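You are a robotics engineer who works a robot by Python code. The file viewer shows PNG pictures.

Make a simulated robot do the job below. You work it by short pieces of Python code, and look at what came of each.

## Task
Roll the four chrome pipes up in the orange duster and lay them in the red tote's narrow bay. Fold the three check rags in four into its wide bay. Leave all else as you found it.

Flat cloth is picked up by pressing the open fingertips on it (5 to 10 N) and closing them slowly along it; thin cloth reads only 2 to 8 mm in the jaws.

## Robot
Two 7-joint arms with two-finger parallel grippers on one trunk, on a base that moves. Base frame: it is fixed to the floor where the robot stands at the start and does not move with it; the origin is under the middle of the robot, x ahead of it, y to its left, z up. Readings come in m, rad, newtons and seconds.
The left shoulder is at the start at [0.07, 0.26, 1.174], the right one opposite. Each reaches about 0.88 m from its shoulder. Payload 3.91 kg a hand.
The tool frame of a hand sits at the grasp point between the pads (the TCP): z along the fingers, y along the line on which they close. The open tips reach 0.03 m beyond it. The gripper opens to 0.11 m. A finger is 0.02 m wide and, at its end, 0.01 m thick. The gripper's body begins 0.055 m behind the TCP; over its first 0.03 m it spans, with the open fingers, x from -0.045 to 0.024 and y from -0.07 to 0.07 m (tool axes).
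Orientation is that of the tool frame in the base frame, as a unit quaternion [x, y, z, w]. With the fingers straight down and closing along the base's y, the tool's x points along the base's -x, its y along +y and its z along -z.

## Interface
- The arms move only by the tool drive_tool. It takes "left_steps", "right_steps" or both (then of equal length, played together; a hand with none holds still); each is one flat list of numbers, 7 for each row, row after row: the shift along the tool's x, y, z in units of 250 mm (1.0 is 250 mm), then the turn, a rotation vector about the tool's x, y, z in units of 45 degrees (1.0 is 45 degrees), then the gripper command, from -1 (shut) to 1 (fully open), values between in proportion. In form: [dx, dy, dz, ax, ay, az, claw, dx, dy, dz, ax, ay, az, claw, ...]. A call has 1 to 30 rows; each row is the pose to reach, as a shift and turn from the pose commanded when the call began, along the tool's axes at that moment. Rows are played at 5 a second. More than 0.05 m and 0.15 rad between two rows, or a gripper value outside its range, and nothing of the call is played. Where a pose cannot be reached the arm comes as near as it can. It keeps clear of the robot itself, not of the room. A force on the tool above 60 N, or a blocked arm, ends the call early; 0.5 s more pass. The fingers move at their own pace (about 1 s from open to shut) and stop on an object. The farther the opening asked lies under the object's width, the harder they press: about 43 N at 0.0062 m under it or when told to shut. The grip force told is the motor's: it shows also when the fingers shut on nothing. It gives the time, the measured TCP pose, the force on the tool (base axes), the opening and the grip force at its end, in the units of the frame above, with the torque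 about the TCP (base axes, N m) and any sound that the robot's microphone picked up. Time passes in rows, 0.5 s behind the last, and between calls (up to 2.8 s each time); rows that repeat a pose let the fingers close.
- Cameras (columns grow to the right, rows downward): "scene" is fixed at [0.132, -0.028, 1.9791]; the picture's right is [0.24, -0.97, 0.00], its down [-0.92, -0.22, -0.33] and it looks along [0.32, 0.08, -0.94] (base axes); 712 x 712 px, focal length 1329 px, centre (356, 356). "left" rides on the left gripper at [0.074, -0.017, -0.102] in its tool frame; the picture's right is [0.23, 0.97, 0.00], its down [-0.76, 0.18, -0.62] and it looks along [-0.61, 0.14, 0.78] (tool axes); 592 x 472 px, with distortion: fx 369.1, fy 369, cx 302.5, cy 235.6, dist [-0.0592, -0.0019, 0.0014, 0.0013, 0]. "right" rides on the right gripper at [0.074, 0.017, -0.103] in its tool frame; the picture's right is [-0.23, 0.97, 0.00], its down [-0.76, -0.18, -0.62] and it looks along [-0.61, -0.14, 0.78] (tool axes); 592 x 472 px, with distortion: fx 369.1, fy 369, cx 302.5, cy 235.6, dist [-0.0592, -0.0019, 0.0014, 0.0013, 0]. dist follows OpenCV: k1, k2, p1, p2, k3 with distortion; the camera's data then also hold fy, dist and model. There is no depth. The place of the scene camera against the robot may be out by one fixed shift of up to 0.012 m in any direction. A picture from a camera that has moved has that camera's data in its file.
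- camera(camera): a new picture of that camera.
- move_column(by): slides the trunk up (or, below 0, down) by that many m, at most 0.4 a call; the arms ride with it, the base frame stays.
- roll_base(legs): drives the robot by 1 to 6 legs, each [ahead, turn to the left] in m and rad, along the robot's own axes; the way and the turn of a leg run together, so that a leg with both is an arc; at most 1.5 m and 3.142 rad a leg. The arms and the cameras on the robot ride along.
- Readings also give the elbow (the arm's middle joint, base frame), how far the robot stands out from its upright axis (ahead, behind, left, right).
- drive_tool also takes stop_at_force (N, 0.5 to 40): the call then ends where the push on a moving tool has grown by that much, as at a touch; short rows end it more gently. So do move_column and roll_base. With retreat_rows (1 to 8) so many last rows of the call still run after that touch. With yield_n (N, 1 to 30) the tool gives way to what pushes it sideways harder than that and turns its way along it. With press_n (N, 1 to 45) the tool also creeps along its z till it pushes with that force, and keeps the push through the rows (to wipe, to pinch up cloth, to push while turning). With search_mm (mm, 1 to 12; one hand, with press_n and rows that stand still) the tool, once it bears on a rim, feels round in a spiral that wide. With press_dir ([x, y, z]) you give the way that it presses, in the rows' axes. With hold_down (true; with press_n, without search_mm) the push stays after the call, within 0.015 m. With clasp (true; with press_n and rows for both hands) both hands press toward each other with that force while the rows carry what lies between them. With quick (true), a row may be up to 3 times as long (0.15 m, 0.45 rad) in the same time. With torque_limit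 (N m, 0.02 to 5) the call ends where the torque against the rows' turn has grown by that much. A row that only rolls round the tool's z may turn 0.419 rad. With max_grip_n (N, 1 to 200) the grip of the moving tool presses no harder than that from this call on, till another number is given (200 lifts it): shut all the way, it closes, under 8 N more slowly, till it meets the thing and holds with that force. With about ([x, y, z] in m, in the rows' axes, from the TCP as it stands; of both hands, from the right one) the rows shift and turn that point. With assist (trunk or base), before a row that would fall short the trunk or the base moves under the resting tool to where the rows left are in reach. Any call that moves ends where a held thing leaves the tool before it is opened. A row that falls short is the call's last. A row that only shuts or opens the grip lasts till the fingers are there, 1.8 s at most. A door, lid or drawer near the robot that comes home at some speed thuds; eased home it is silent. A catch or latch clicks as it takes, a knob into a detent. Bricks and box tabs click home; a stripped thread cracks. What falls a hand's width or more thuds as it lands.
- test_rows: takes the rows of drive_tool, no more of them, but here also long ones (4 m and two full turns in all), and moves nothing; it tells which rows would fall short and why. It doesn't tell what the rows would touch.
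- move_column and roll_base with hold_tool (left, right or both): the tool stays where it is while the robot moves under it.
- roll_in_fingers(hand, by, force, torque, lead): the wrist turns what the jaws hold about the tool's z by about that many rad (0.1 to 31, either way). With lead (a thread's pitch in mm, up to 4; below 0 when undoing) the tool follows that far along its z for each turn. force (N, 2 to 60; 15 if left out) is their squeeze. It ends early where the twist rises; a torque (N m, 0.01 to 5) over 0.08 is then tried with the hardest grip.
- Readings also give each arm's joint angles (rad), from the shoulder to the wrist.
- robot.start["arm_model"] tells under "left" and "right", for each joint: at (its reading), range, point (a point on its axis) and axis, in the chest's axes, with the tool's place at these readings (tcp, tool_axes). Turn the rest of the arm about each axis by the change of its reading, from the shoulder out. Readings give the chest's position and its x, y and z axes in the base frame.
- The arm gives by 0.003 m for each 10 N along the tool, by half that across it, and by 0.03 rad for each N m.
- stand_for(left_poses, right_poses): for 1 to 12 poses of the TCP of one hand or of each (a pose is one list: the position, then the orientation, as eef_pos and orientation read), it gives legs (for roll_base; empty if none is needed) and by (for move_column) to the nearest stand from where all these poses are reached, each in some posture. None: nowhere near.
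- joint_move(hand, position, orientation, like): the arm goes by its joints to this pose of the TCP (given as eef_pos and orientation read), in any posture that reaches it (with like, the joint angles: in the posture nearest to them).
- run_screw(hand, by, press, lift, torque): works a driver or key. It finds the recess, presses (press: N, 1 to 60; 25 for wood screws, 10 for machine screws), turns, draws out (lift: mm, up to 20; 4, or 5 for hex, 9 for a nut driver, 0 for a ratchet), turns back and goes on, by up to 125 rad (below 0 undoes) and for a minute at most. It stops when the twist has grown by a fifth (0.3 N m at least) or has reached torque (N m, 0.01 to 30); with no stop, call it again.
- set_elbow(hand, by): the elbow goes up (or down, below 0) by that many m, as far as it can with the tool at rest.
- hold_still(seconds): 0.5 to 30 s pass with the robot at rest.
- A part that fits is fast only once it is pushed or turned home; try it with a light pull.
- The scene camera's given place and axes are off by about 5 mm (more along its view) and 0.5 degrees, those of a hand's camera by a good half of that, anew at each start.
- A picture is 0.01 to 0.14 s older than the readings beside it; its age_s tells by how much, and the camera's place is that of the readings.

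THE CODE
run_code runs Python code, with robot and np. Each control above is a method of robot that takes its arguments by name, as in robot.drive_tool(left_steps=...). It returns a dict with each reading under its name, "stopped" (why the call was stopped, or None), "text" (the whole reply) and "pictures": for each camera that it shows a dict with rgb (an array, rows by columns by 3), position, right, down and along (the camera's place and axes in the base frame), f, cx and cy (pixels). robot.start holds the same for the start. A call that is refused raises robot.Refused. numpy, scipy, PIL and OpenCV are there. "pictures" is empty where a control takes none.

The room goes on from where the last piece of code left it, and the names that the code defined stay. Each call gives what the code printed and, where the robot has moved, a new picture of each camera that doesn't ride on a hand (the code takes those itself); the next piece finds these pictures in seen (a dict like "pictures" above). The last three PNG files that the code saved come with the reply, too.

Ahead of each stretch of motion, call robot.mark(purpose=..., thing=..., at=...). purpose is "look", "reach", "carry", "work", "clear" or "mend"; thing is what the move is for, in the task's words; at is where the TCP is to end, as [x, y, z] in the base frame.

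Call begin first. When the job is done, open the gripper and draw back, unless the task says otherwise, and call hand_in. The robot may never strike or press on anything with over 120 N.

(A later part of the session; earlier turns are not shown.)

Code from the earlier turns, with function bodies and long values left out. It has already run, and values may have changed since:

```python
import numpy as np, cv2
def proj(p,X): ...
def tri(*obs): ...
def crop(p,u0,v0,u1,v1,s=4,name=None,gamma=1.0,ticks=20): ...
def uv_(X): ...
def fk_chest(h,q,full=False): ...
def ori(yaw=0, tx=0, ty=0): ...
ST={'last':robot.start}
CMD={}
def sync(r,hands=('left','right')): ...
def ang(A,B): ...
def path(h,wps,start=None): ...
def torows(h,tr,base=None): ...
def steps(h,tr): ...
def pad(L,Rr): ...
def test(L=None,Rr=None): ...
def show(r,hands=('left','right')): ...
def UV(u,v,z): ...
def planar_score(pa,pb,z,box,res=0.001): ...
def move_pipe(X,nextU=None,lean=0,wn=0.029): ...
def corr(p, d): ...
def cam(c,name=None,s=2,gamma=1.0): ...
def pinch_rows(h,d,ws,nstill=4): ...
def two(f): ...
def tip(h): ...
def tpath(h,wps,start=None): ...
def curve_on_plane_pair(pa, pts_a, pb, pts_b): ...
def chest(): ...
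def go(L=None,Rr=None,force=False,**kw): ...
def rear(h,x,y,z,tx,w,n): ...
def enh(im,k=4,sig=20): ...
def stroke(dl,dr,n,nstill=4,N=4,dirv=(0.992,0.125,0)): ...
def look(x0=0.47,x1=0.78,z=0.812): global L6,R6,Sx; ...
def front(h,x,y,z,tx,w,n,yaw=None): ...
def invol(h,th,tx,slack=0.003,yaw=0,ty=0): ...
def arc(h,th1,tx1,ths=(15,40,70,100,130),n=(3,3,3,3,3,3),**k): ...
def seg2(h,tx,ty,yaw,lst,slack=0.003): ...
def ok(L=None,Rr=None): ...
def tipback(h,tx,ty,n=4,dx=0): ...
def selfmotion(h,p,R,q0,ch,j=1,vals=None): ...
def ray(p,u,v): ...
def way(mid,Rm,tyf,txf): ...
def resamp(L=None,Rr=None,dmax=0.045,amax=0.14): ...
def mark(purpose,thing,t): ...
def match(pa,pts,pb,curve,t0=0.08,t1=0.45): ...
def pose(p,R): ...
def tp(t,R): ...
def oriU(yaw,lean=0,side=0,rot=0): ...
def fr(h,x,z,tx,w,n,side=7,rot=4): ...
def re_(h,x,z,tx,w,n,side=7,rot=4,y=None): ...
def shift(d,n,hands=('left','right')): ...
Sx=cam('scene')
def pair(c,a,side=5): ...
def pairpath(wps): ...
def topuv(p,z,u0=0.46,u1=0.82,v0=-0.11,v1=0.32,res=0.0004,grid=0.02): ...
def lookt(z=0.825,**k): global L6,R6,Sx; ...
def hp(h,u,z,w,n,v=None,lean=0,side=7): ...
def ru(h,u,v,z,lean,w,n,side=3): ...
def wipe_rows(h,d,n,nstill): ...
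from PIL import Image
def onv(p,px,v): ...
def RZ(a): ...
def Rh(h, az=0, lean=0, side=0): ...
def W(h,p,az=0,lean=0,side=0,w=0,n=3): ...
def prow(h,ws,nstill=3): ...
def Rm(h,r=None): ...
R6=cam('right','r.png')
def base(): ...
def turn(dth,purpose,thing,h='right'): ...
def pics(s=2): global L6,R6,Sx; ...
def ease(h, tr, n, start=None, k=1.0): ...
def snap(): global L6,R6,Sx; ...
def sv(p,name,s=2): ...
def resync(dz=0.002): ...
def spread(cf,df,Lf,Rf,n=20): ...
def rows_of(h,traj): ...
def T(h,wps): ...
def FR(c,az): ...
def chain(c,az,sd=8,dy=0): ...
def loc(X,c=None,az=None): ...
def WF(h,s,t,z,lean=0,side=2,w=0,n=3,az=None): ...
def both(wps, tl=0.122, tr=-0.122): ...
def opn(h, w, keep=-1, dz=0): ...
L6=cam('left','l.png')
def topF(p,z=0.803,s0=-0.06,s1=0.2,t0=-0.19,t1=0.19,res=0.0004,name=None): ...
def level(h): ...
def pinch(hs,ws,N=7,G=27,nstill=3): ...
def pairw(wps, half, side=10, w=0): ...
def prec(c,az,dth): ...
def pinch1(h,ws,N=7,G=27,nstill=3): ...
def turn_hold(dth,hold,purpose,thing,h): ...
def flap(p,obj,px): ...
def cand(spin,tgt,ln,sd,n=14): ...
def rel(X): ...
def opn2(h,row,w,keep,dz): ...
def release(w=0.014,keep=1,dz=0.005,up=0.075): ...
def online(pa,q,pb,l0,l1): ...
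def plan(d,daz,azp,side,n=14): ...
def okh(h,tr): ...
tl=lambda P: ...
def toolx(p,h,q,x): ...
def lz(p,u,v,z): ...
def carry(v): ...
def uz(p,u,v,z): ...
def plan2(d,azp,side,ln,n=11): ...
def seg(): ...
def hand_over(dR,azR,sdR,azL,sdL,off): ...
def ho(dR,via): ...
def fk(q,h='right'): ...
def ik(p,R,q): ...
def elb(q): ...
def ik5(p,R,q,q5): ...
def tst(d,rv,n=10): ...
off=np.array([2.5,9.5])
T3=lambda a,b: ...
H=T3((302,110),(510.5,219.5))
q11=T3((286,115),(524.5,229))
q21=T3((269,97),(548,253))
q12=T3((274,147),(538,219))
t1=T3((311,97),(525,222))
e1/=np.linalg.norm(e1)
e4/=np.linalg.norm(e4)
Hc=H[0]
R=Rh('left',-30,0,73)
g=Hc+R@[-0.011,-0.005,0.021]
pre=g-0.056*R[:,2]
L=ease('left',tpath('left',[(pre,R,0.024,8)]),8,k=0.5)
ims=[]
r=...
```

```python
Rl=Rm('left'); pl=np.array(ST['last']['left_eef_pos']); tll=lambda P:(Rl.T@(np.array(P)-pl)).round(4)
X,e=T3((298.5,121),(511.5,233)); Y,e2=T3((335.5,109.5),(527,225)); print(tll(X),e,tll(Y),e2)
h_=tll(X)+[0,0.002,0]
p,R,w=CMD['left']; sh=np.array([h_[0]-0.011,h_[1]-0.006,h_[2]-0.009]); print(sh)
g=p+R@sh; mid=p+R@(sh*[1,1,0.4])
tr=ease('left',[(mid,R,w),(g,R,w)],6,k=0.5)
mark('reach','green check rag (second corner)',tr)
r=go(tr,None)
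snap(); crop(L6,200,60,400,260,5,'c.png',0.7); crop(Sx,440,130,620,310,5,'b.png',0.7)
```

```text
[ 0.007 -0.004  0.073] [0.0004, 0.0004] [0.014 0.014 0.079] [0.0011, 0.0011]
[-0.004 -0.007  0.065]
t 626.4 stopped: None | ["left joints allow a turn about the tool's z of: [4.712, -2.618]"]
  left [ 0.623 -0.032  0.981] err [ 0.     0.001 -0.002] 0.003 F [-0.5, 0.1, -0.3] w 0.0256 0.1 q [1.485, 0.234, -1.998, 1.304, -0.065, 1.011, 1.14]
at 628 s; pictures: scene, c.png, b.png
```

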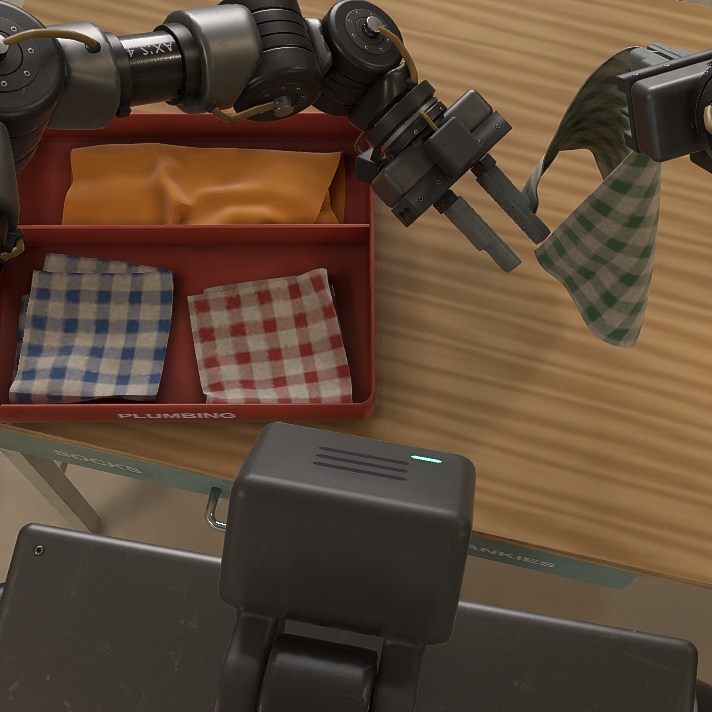

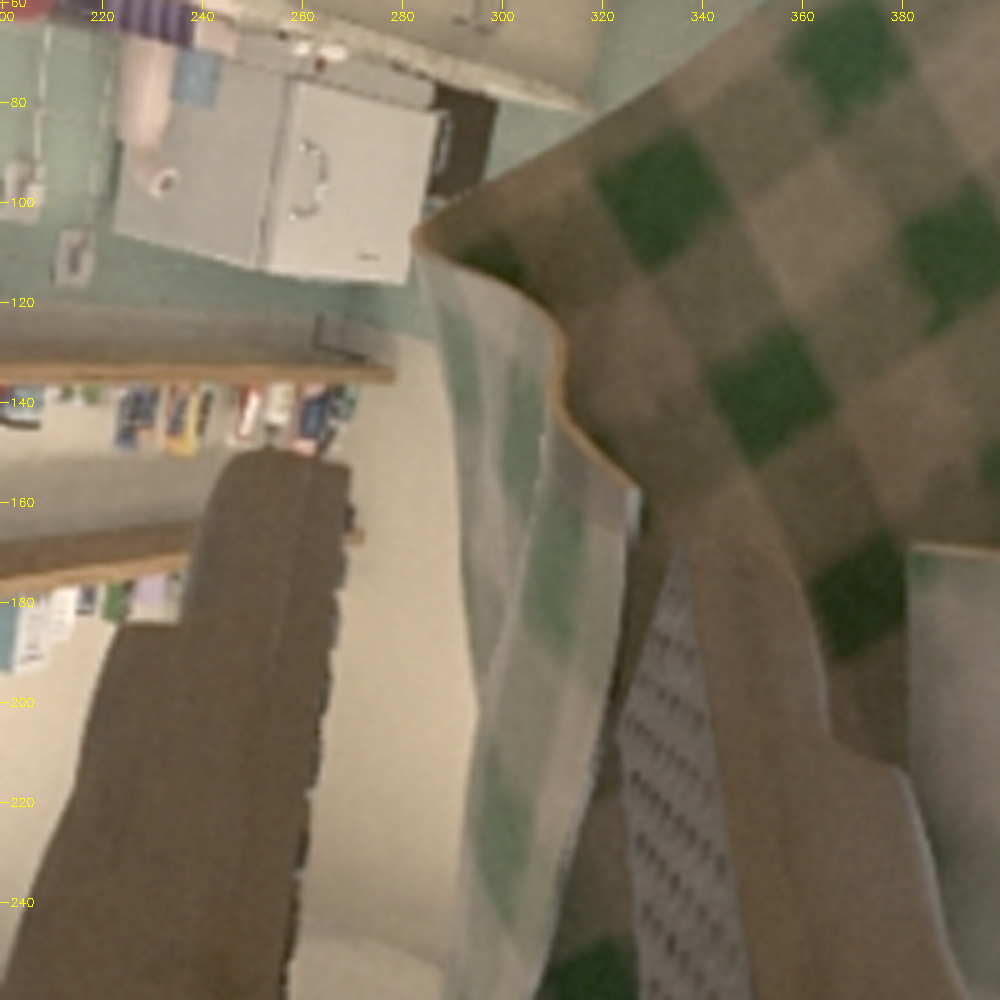

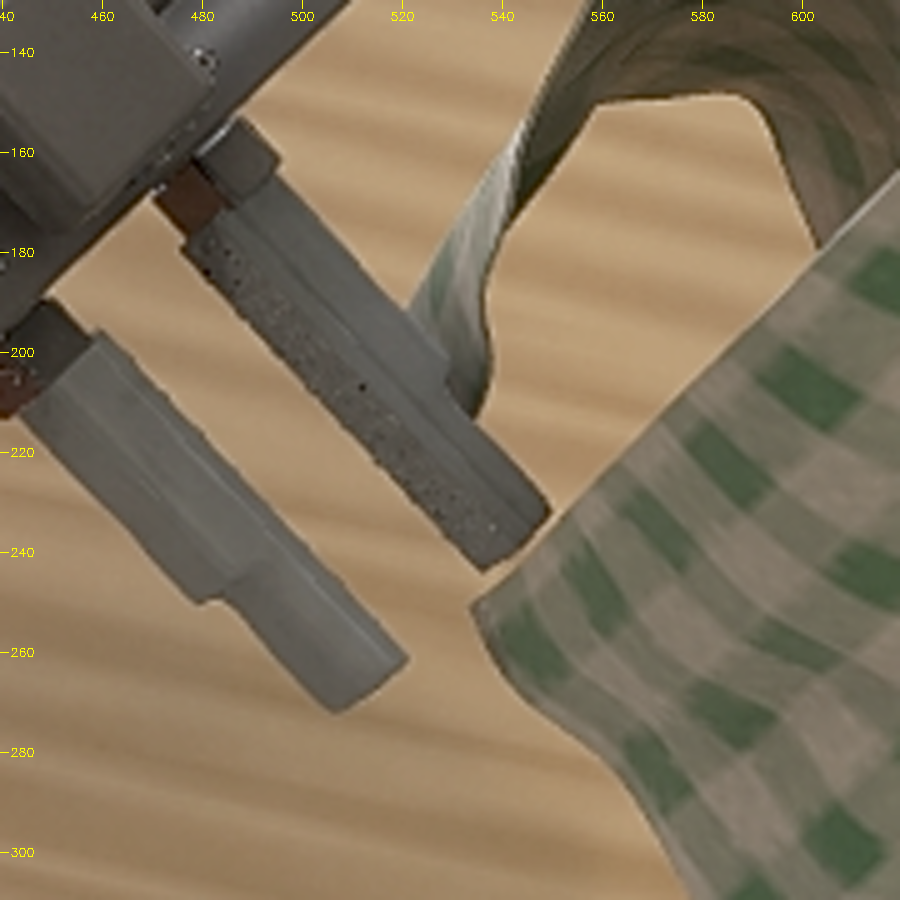

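```python
p,R,w=CMD['left']
tr=[(p+R@np.array(d),R,w_) for d,w_ in (((0,0.003,-0.005),0.028),((0,0.008,-0.008),0.03),((0,0.009,-0.004),0.03),((0,0.008,0.0),0.03))]
mark('reach','green check rag (second corner)',tr)
r=go(tr,None)
snap(); crop(L6,200,60,400,260,5,'c.png',0.7); crop(Sx,440,130,620,310,5,'b.png',0.7)
```

```text
t 628.9 stopped: None | ["left joints allow a turn about the tool's z of: [4.712, -2.793]"]
  left [ 0.63  -0.036  0.981] err [ 0.     0.001 -0.002] 0.002 F [-0.6, -0.1, -0.7] w 0.0295 0.1 q [1.48, 0.215, -1.991, 1.262, -0.072, 1.031, 1.14]
at 631 s; pictures: scene, c.png, b.png
```

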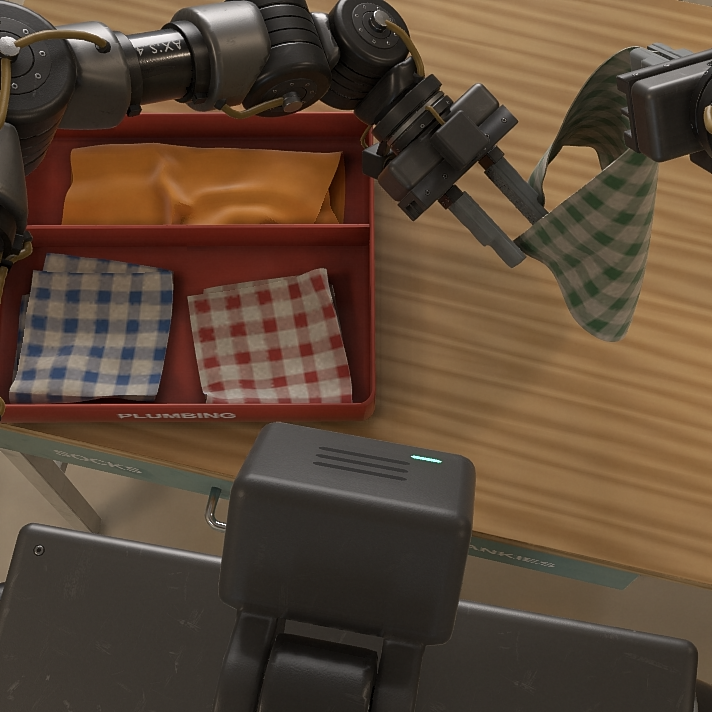

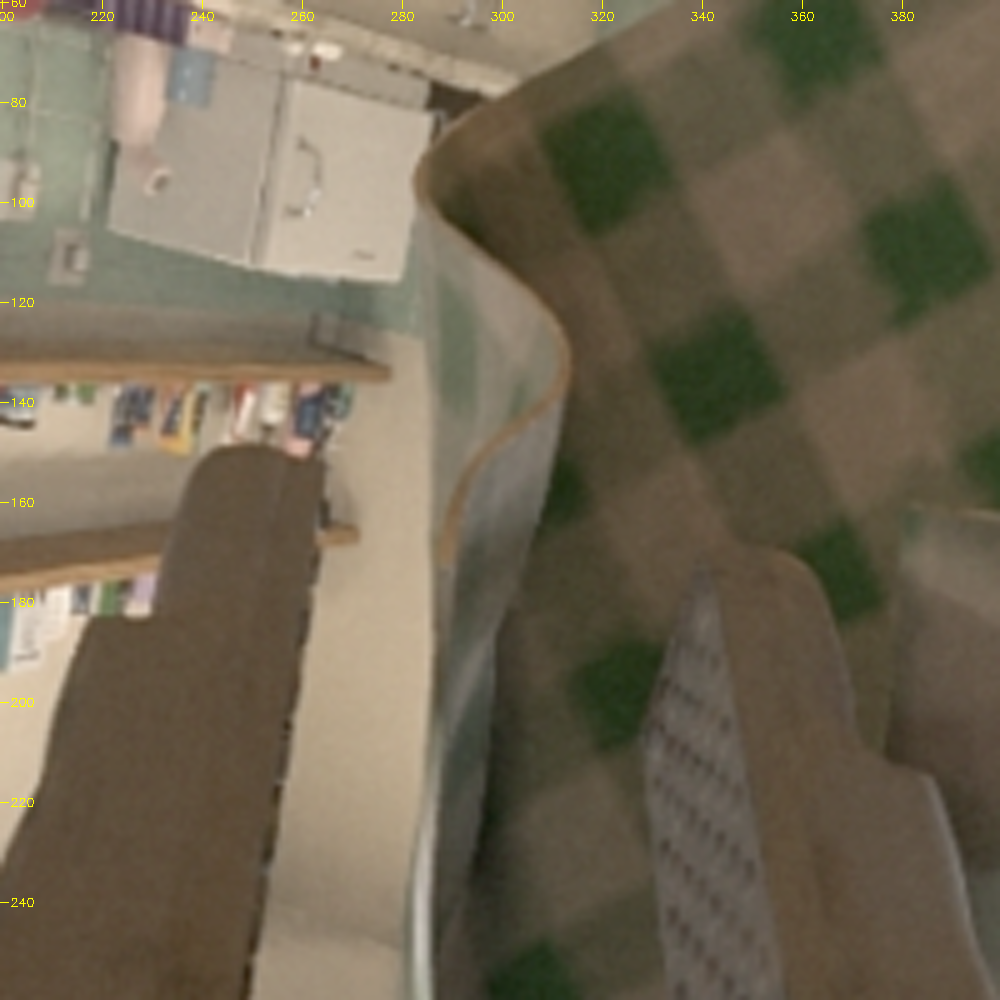

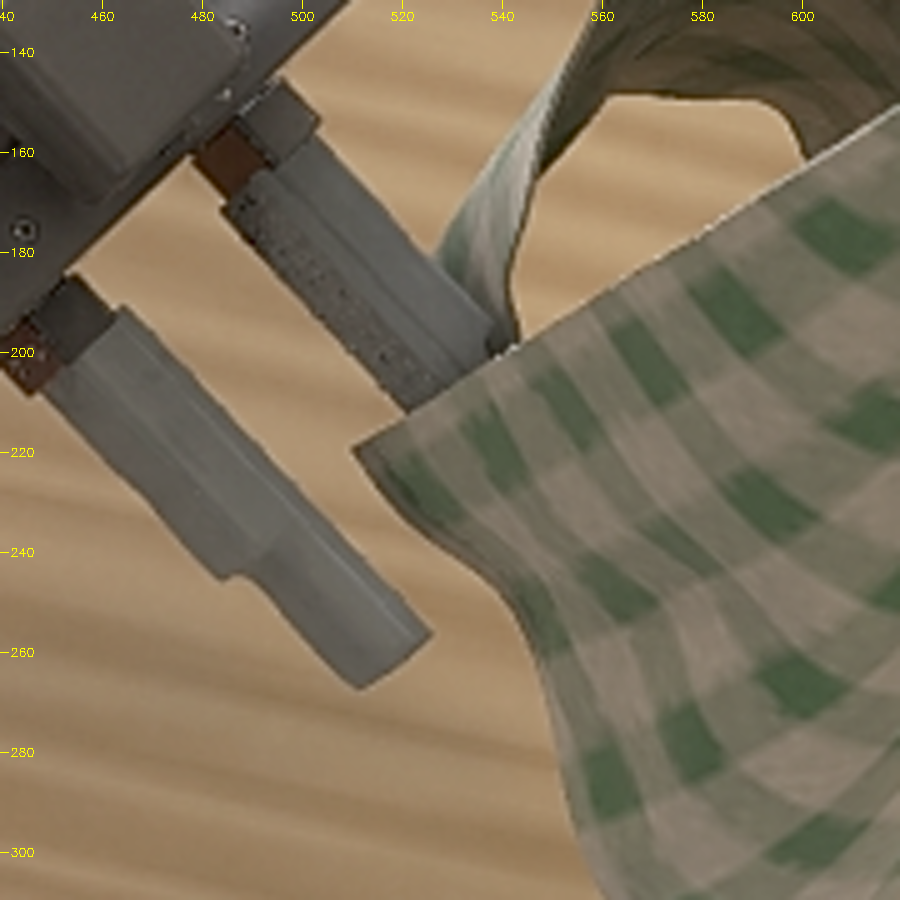

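```python
p,R,w=CMD['left']; g=p+R@np.array([0,-0.002,0])
tr=[(g,R,0.018),(g,R,0.008),(g,R,0.0),(g,R,0.0)]
mark('reach','green check rag (second corner)',tr)
r=go(tr,None,max_grip_n=27)
snap(); crop(L6,200,60,400,260,5,'c.png',0.7); crop(Sx,440,130,620,310,5,'b.png',0.7)
AZ=-16; C0=(0.58,-0.10); F=FR(C0,AZ)
print(tip('left'),tip('right'),np.linalg.norm(tip('left')-tip('right')))
L,Rr=spread(F(-0.03,0,1.098),F(0,0.243,0)-F(0,0,0),Rh('left',AZ,4,2),Rh('right',AZ,4,2),n=28)
print(steps('left',L),steps('right',Rr)); print(ok(L,Rr)[1][:700])
```

```text
t 633.9 stopped: None | ["left joints allow a turn about the tool's z of: [4.712, -2.793]"]
  left [ 0.628 -0.035  0.98 ] err [-0.     0.001 -0.003] 0.003 F [-0.5, -0.1, -0.7] w 0.002 25.9 q [1.48, 0.222, -1.993, 1.274, -0.073, 1.026, 1.138]
[ 0.614 -0.061  0.974] [ 0.67 -0.1   1.19] 0.22639015669060225
(np.float64(0.0106), np.float64(0.077)) (np.float64(0.0117), np.float64(0.148))
every row is in reach
at 635 s; pictures: scene, c.png, b.png
```

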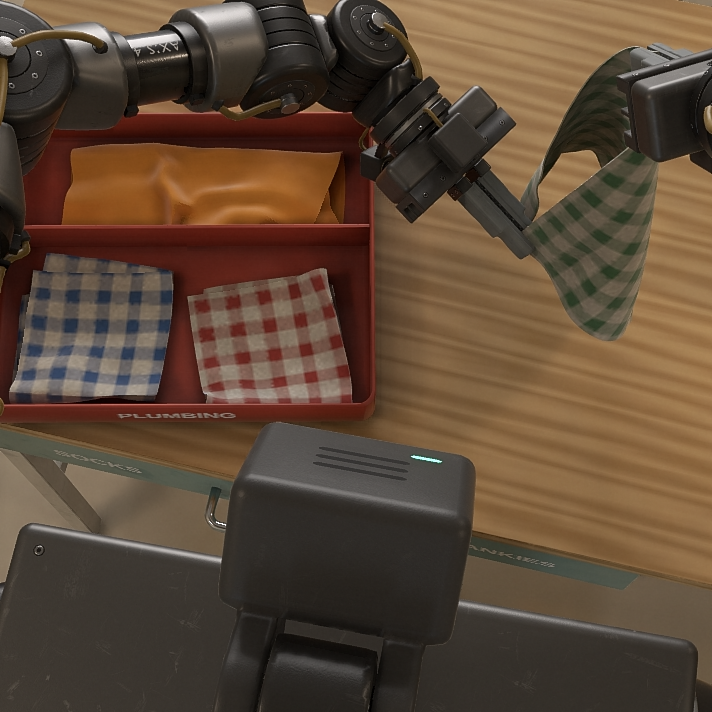

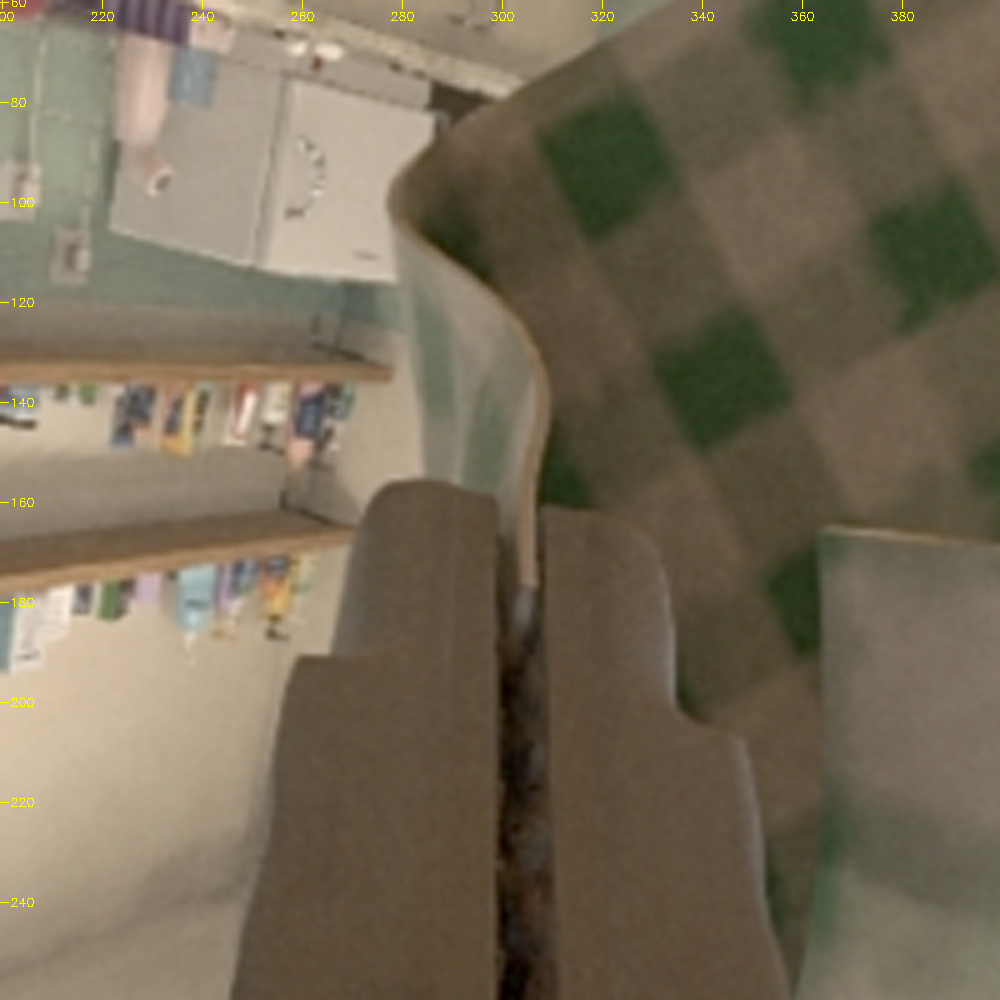

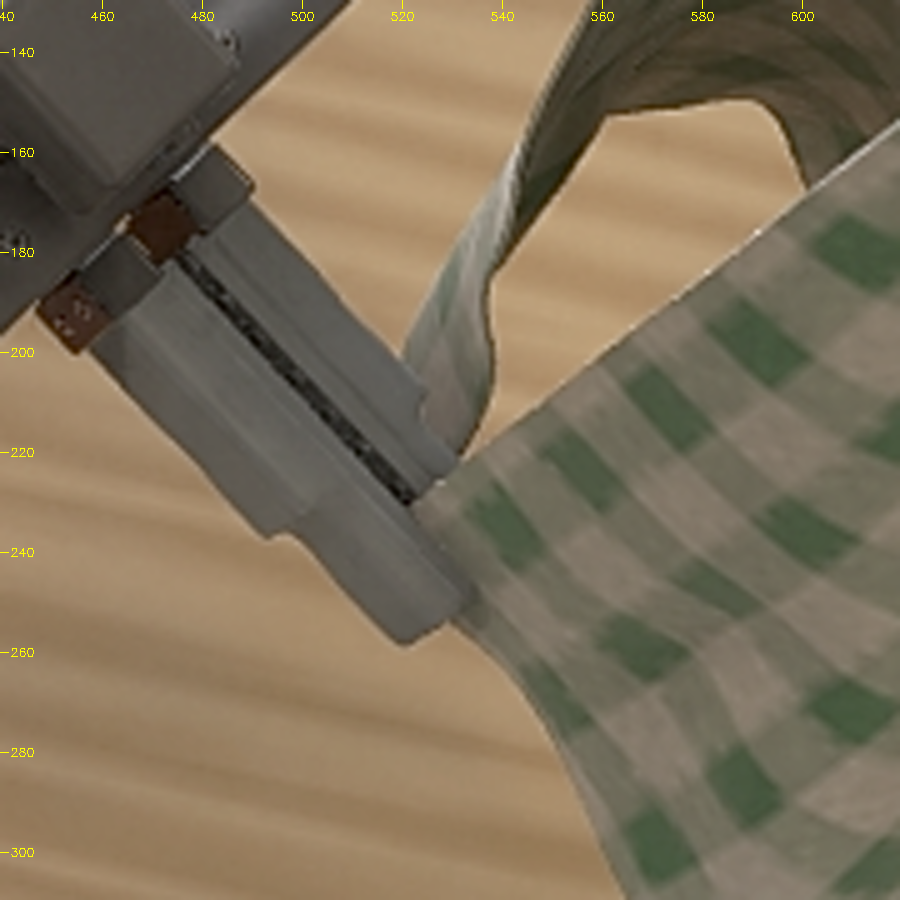

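```python
C0=(0.575,-0.115); F=FR(C0,AZ)
L,Rr=spread(F(-0.025,0,1.092),F(0,0.244,0)-F(0,0,0),Rh('left',AZ,4,2),Rh('right',AZ,4,2),n=28)
print([int(np.degrees(np.arctan2(-x[1][1,1],-x[1][0,1]))) for x in Rr[::4]])
mark('work','green check rag (spread for folding)',L)
r=go(L,Rr)
```

```text
[120, 112, 93, 62, 27, 2, -11]
t 640.7 stopped: None | ["left joints allow a turn about the tool's z of: [4.712, -1.571]", "right joints allow a turn about the tool's z of: [0.873, -5.061]"]
  left [0.583 0.011 1.12 ] err [ 0.     0.001 -0.002] 0.007 F [-0.8, 0.0, -0.7] w 0.002 25.9 q [2.412, -0.08, -2.178, 1.801, -0.681, 0.609, 1.592]
  right [ 0.515 -0.226  1.12 ] err [ 0.001 -0.    -0.002] 0.004 F [-0.5, 0.6, 0.3] w 0.002 26.2 q [2.531, 0.616, -2.194, 2.436, -1.004, 0.41, 2.061]
at 641 s; pictures: scene
```

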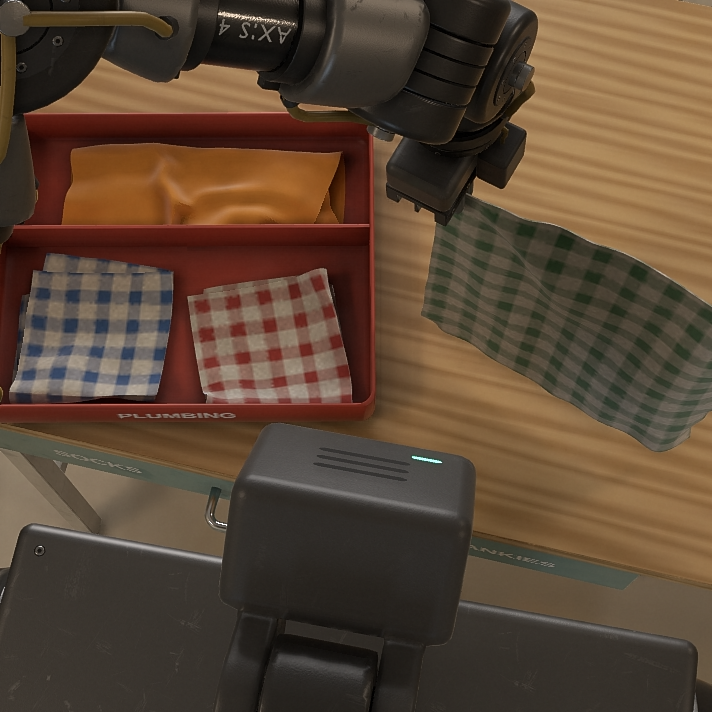

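```python
snap(); crop(R6,200,0,450,250,4,'a.png',0.7); crop(L6,180,0,430,250,4,'c.png',0.7); crop(Sx,400,170,712,480,4,'b.png',0.7)
```

```text
at 641 s; pictures: a.png, c.png, b.png
```

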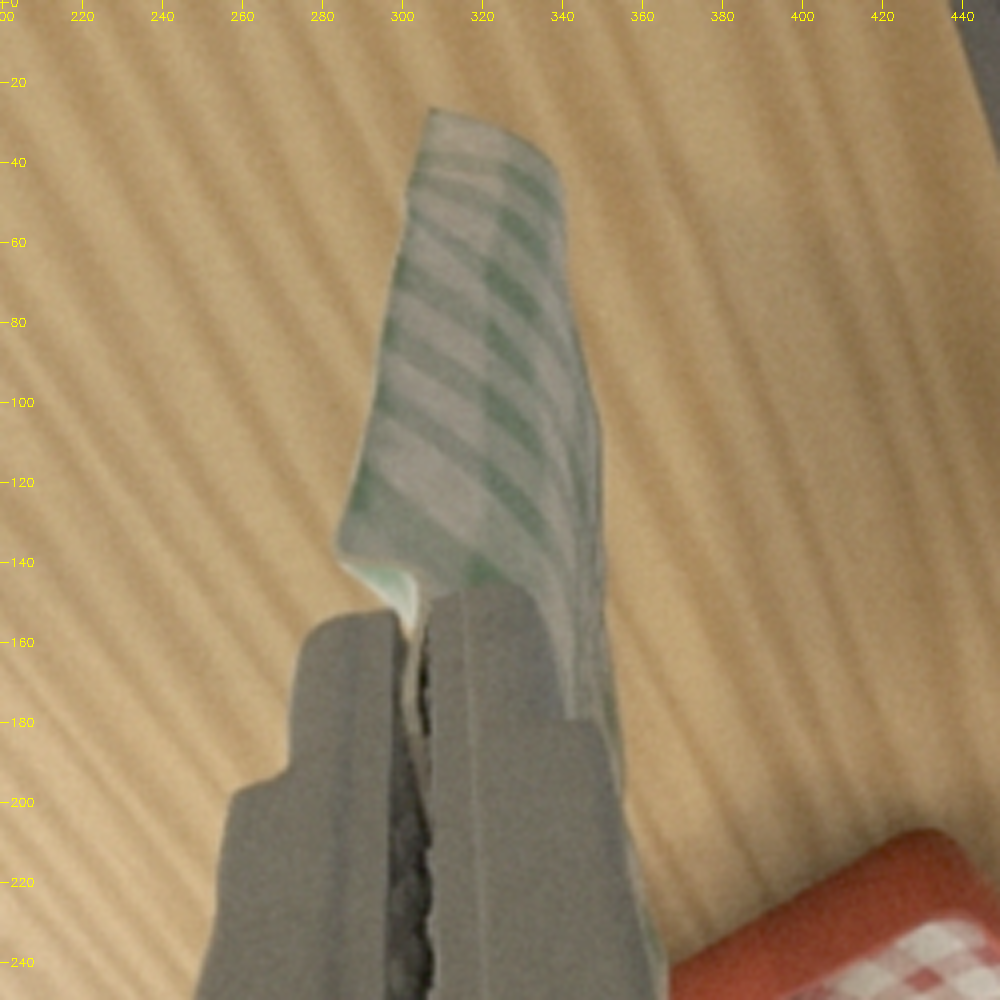

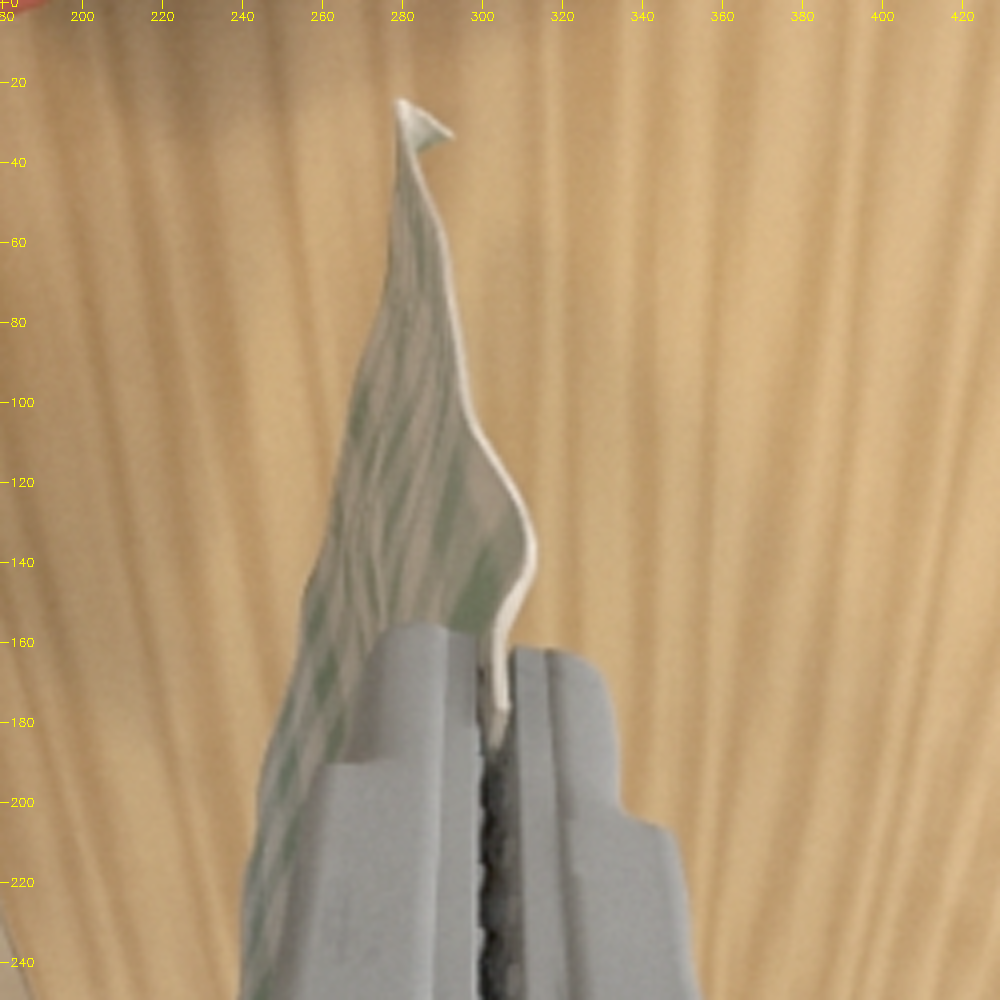

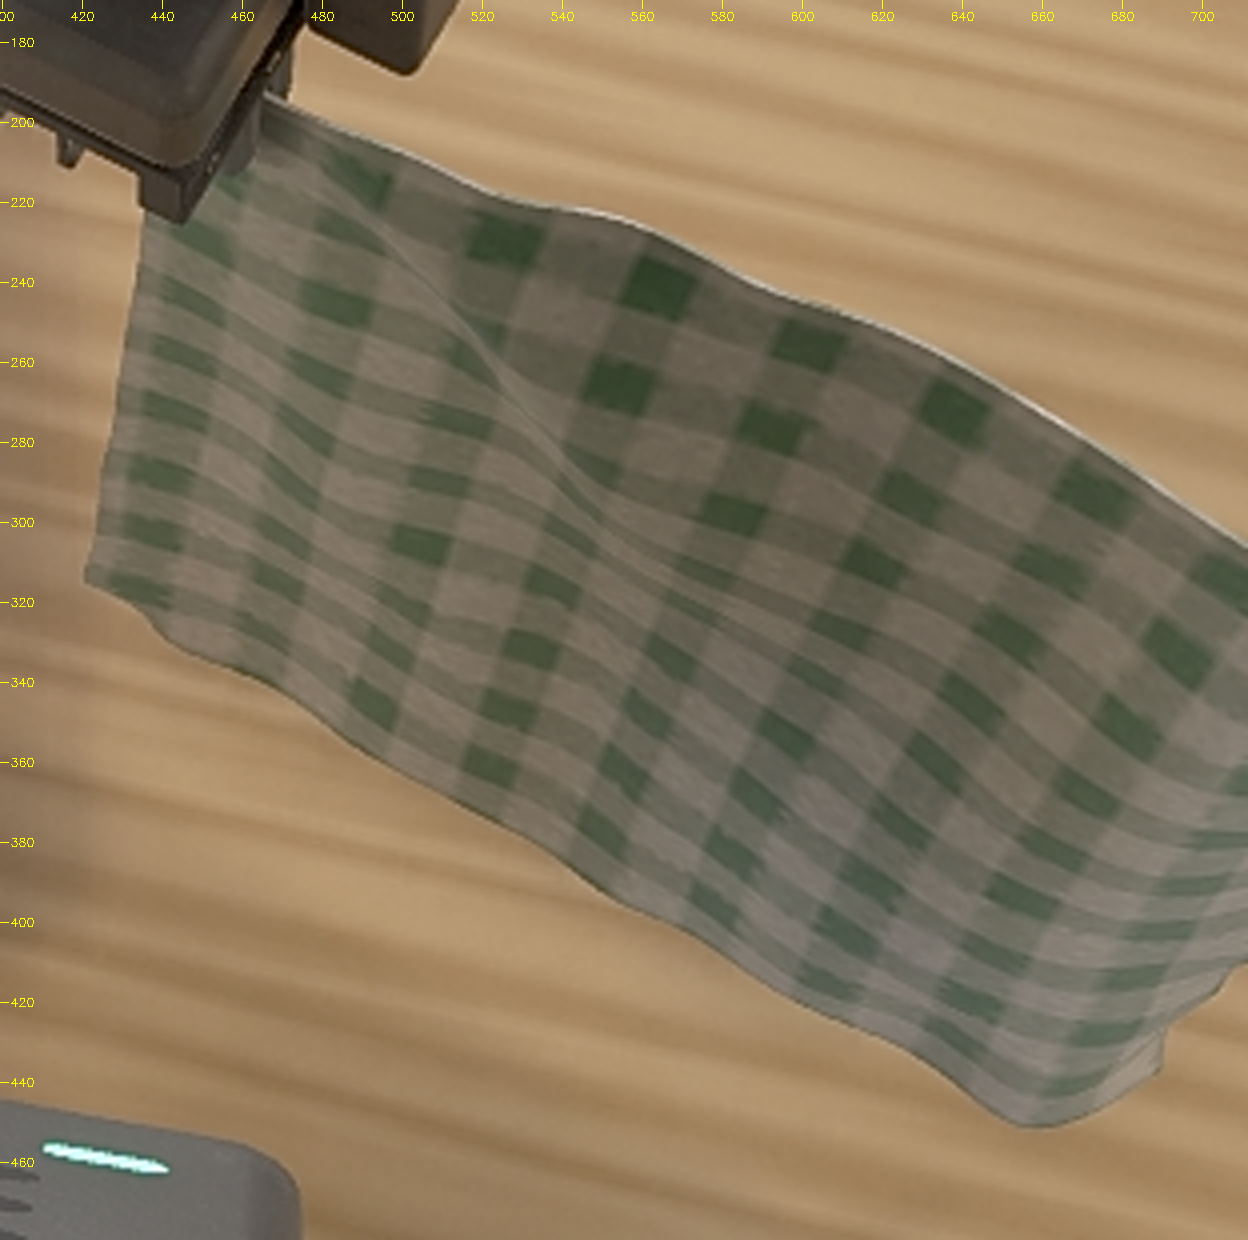

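```python
for ln_ in (10,14,18):
    wp=[(-0.008,1.052,-0.008,1.052,4,3),(0.065,1.0,0.065,1.0,6,5),(0.168,0.928,0.168,0.928,ln_,6)]
    L,Rr=both(wp,0.123,-0.123); L=ease('left',L,16,k=0.5); Rr=ease('right',Rr,16,k=0.5)
    o_,txt=ok(L,Rr); print(ln_,txt[:200])
    if o_: break
mark('work','green check rag (first fold)',L)
r=go(L,Rr)
snap(); topF(Sx,s0=-0.06,name='b.png'); crop(L6,0,0,400,300,3,'c.png',0.7); crop(R6,192,0,592,300,3,'a.png',0.7)
```

```text
10 every row is in reach
t 644.7 stopped: None | ["left joints allow a turn about the tool's z of: [4.189, -2.443]", "right joints allow a turn about the tool's z of: [1.571, -4.538]"]
  left [ 0.766 -0.04   0.955] err [ 0.     0.    -0.002] 0.006 F [-0.6, 0.5, -0.7] w 0.002 25.9 q [1.761, -0.354, -2.248, 0.785, -0.963, 0.52, 0.96]
  right [ 0.698 -0.28   0.956] err [ 0.001 -0.001 -0.002] 0.006 F [-0.3, 0.0, 0.4] w 0.002 26.0 q [1.925, 0.653, -2.187, 1.808, -1.068, 0.016, 1.454]
at 645 s; pictures: scene, b.png, c.png, a.png
```

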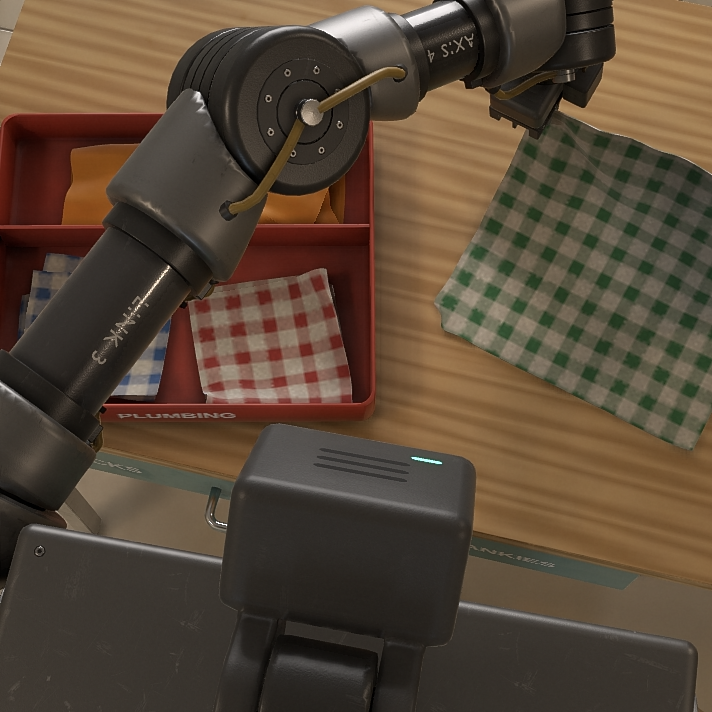

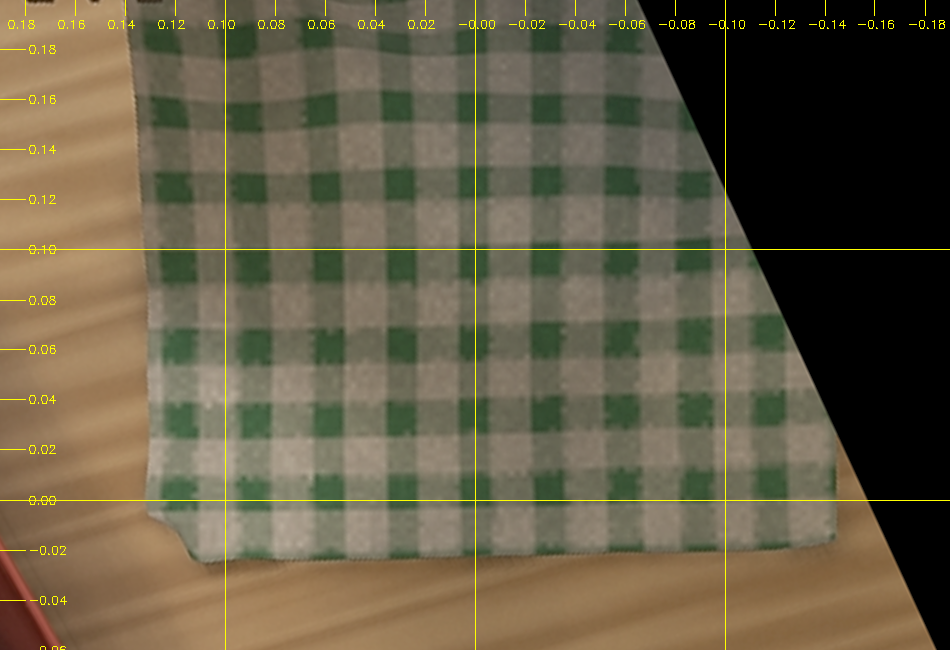

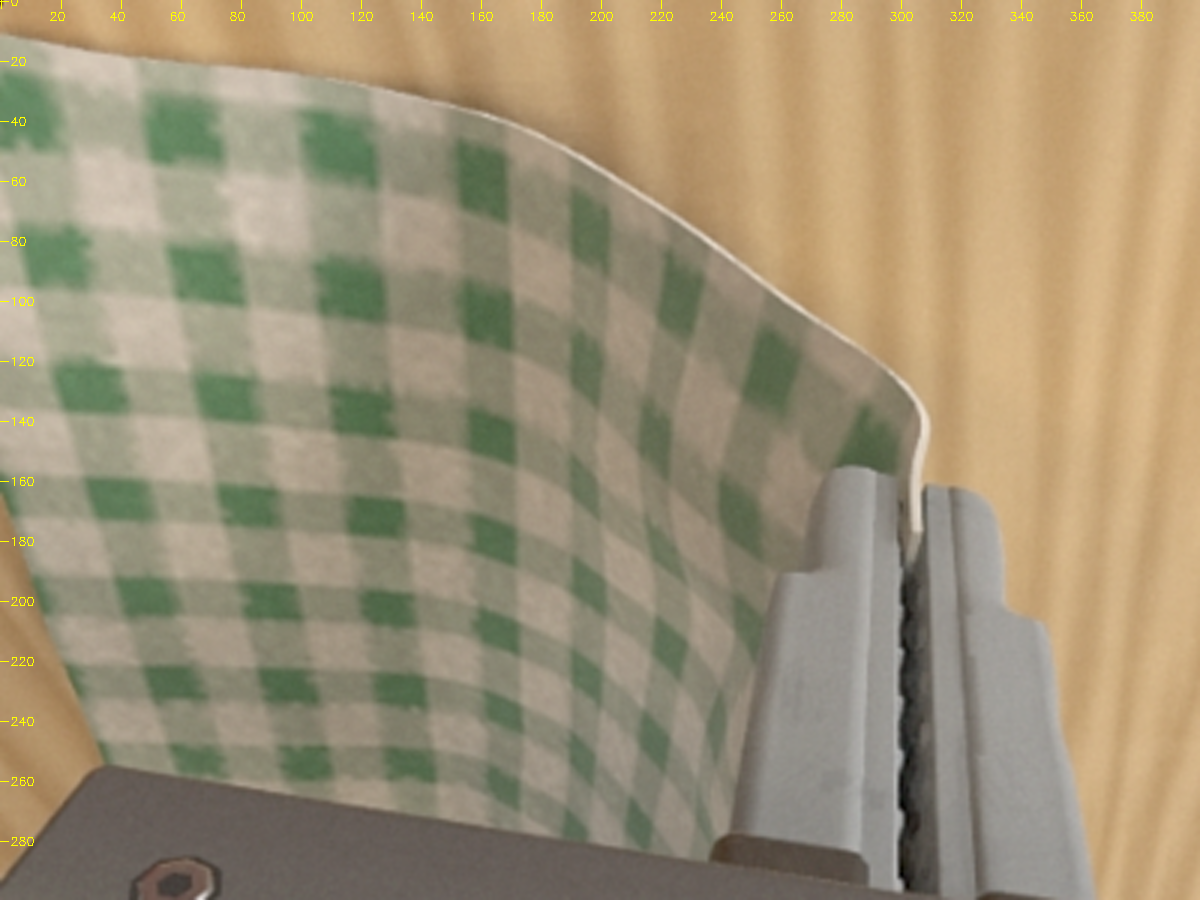

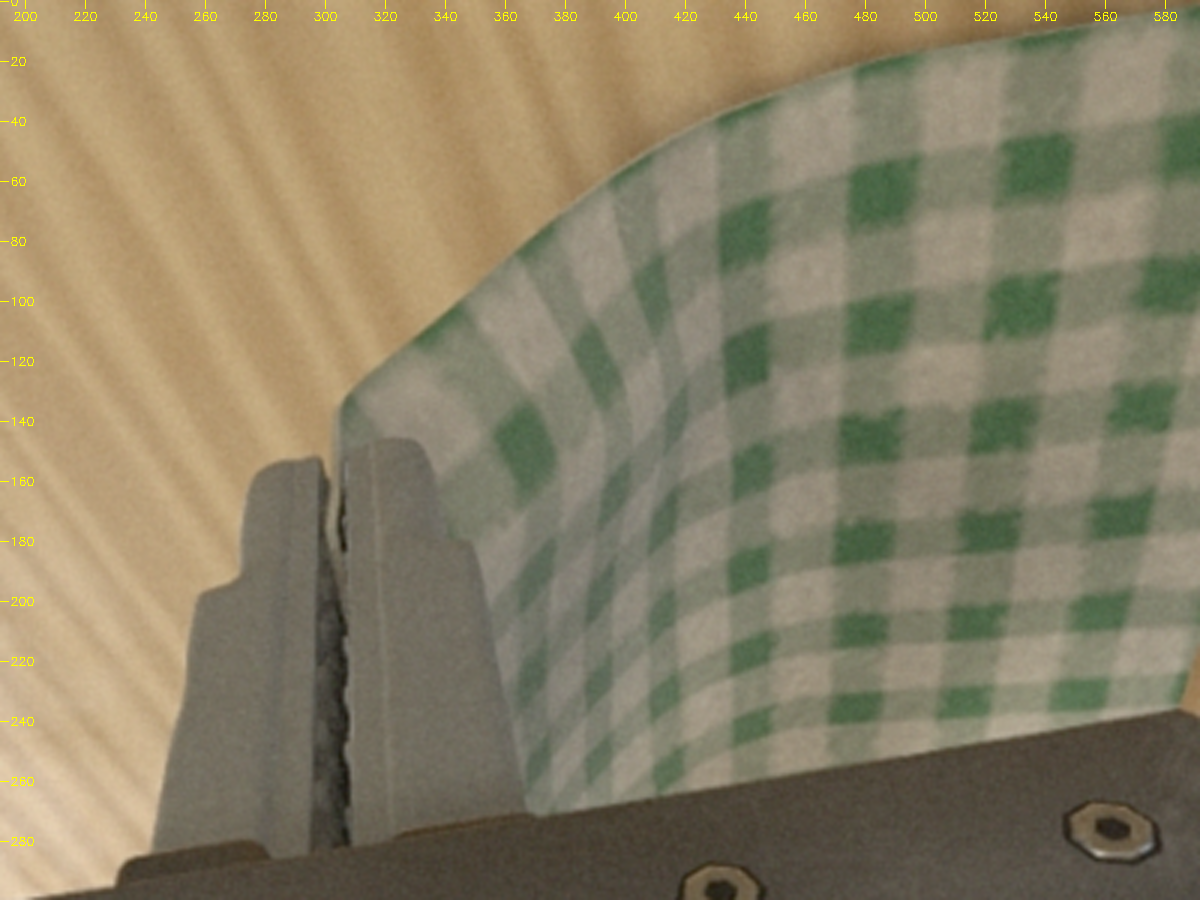

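```python
wp=[(0.135,0.905,0.14,0.905,14,3),(0.085,0.872,0.092,0.872,18,4),(0.05,0.838,0.057,0.838,22,4),(0.022,0.819,0.029,0.819,22,3)]
L,Rr=both(wp,0.121,-0.125); L=ease('left',L,15,k=0.6); Rr=ease('right',Rr,15,k=0.6)
mark('work','green check rag (first fold)',L)
r=go(L,Rr)
snap(); topF(L6,s0=-0.06,s1=0.16,t0=0.0,t1=0.18,z=0.806,res=0.00025,name='c.png'); topF(R6,s0=-0.06,s1=0.16,t0=-0.18,t1=0.0,z=0.806,res=0.00025,name='a.png'); topF(Sx,s0=-0.06,s1=0.16,name='b.png')
```

```text
t 648.4 stopped: None | ["left joints allow a turn about the tool's z of: [4.538, -1.745]", "right joints allow a turn about the tool's z of: [0.873, -5.061]"]
  left [0.62  0.    0.845] err [ 0.001  0.001 -0.002] 0.003 F [-0.6, 0.1, -0.6] w 0.002 26.4 q [1.644, -0.082, -2.164, 1.719, -0.873, -0.38, 1.403]
  right [ 0.558 -0.241  0.845] err [ 0.001  0.    -0.002] 0.005 F [-0.5, 0.2, 0.4] w 0.002 26.4 q [1.613, 0.52, -2.246, 2.292, -1.194, -0.74, 2.079]
at 648 s; pictures: scene, c.png, a.png, b.png
```

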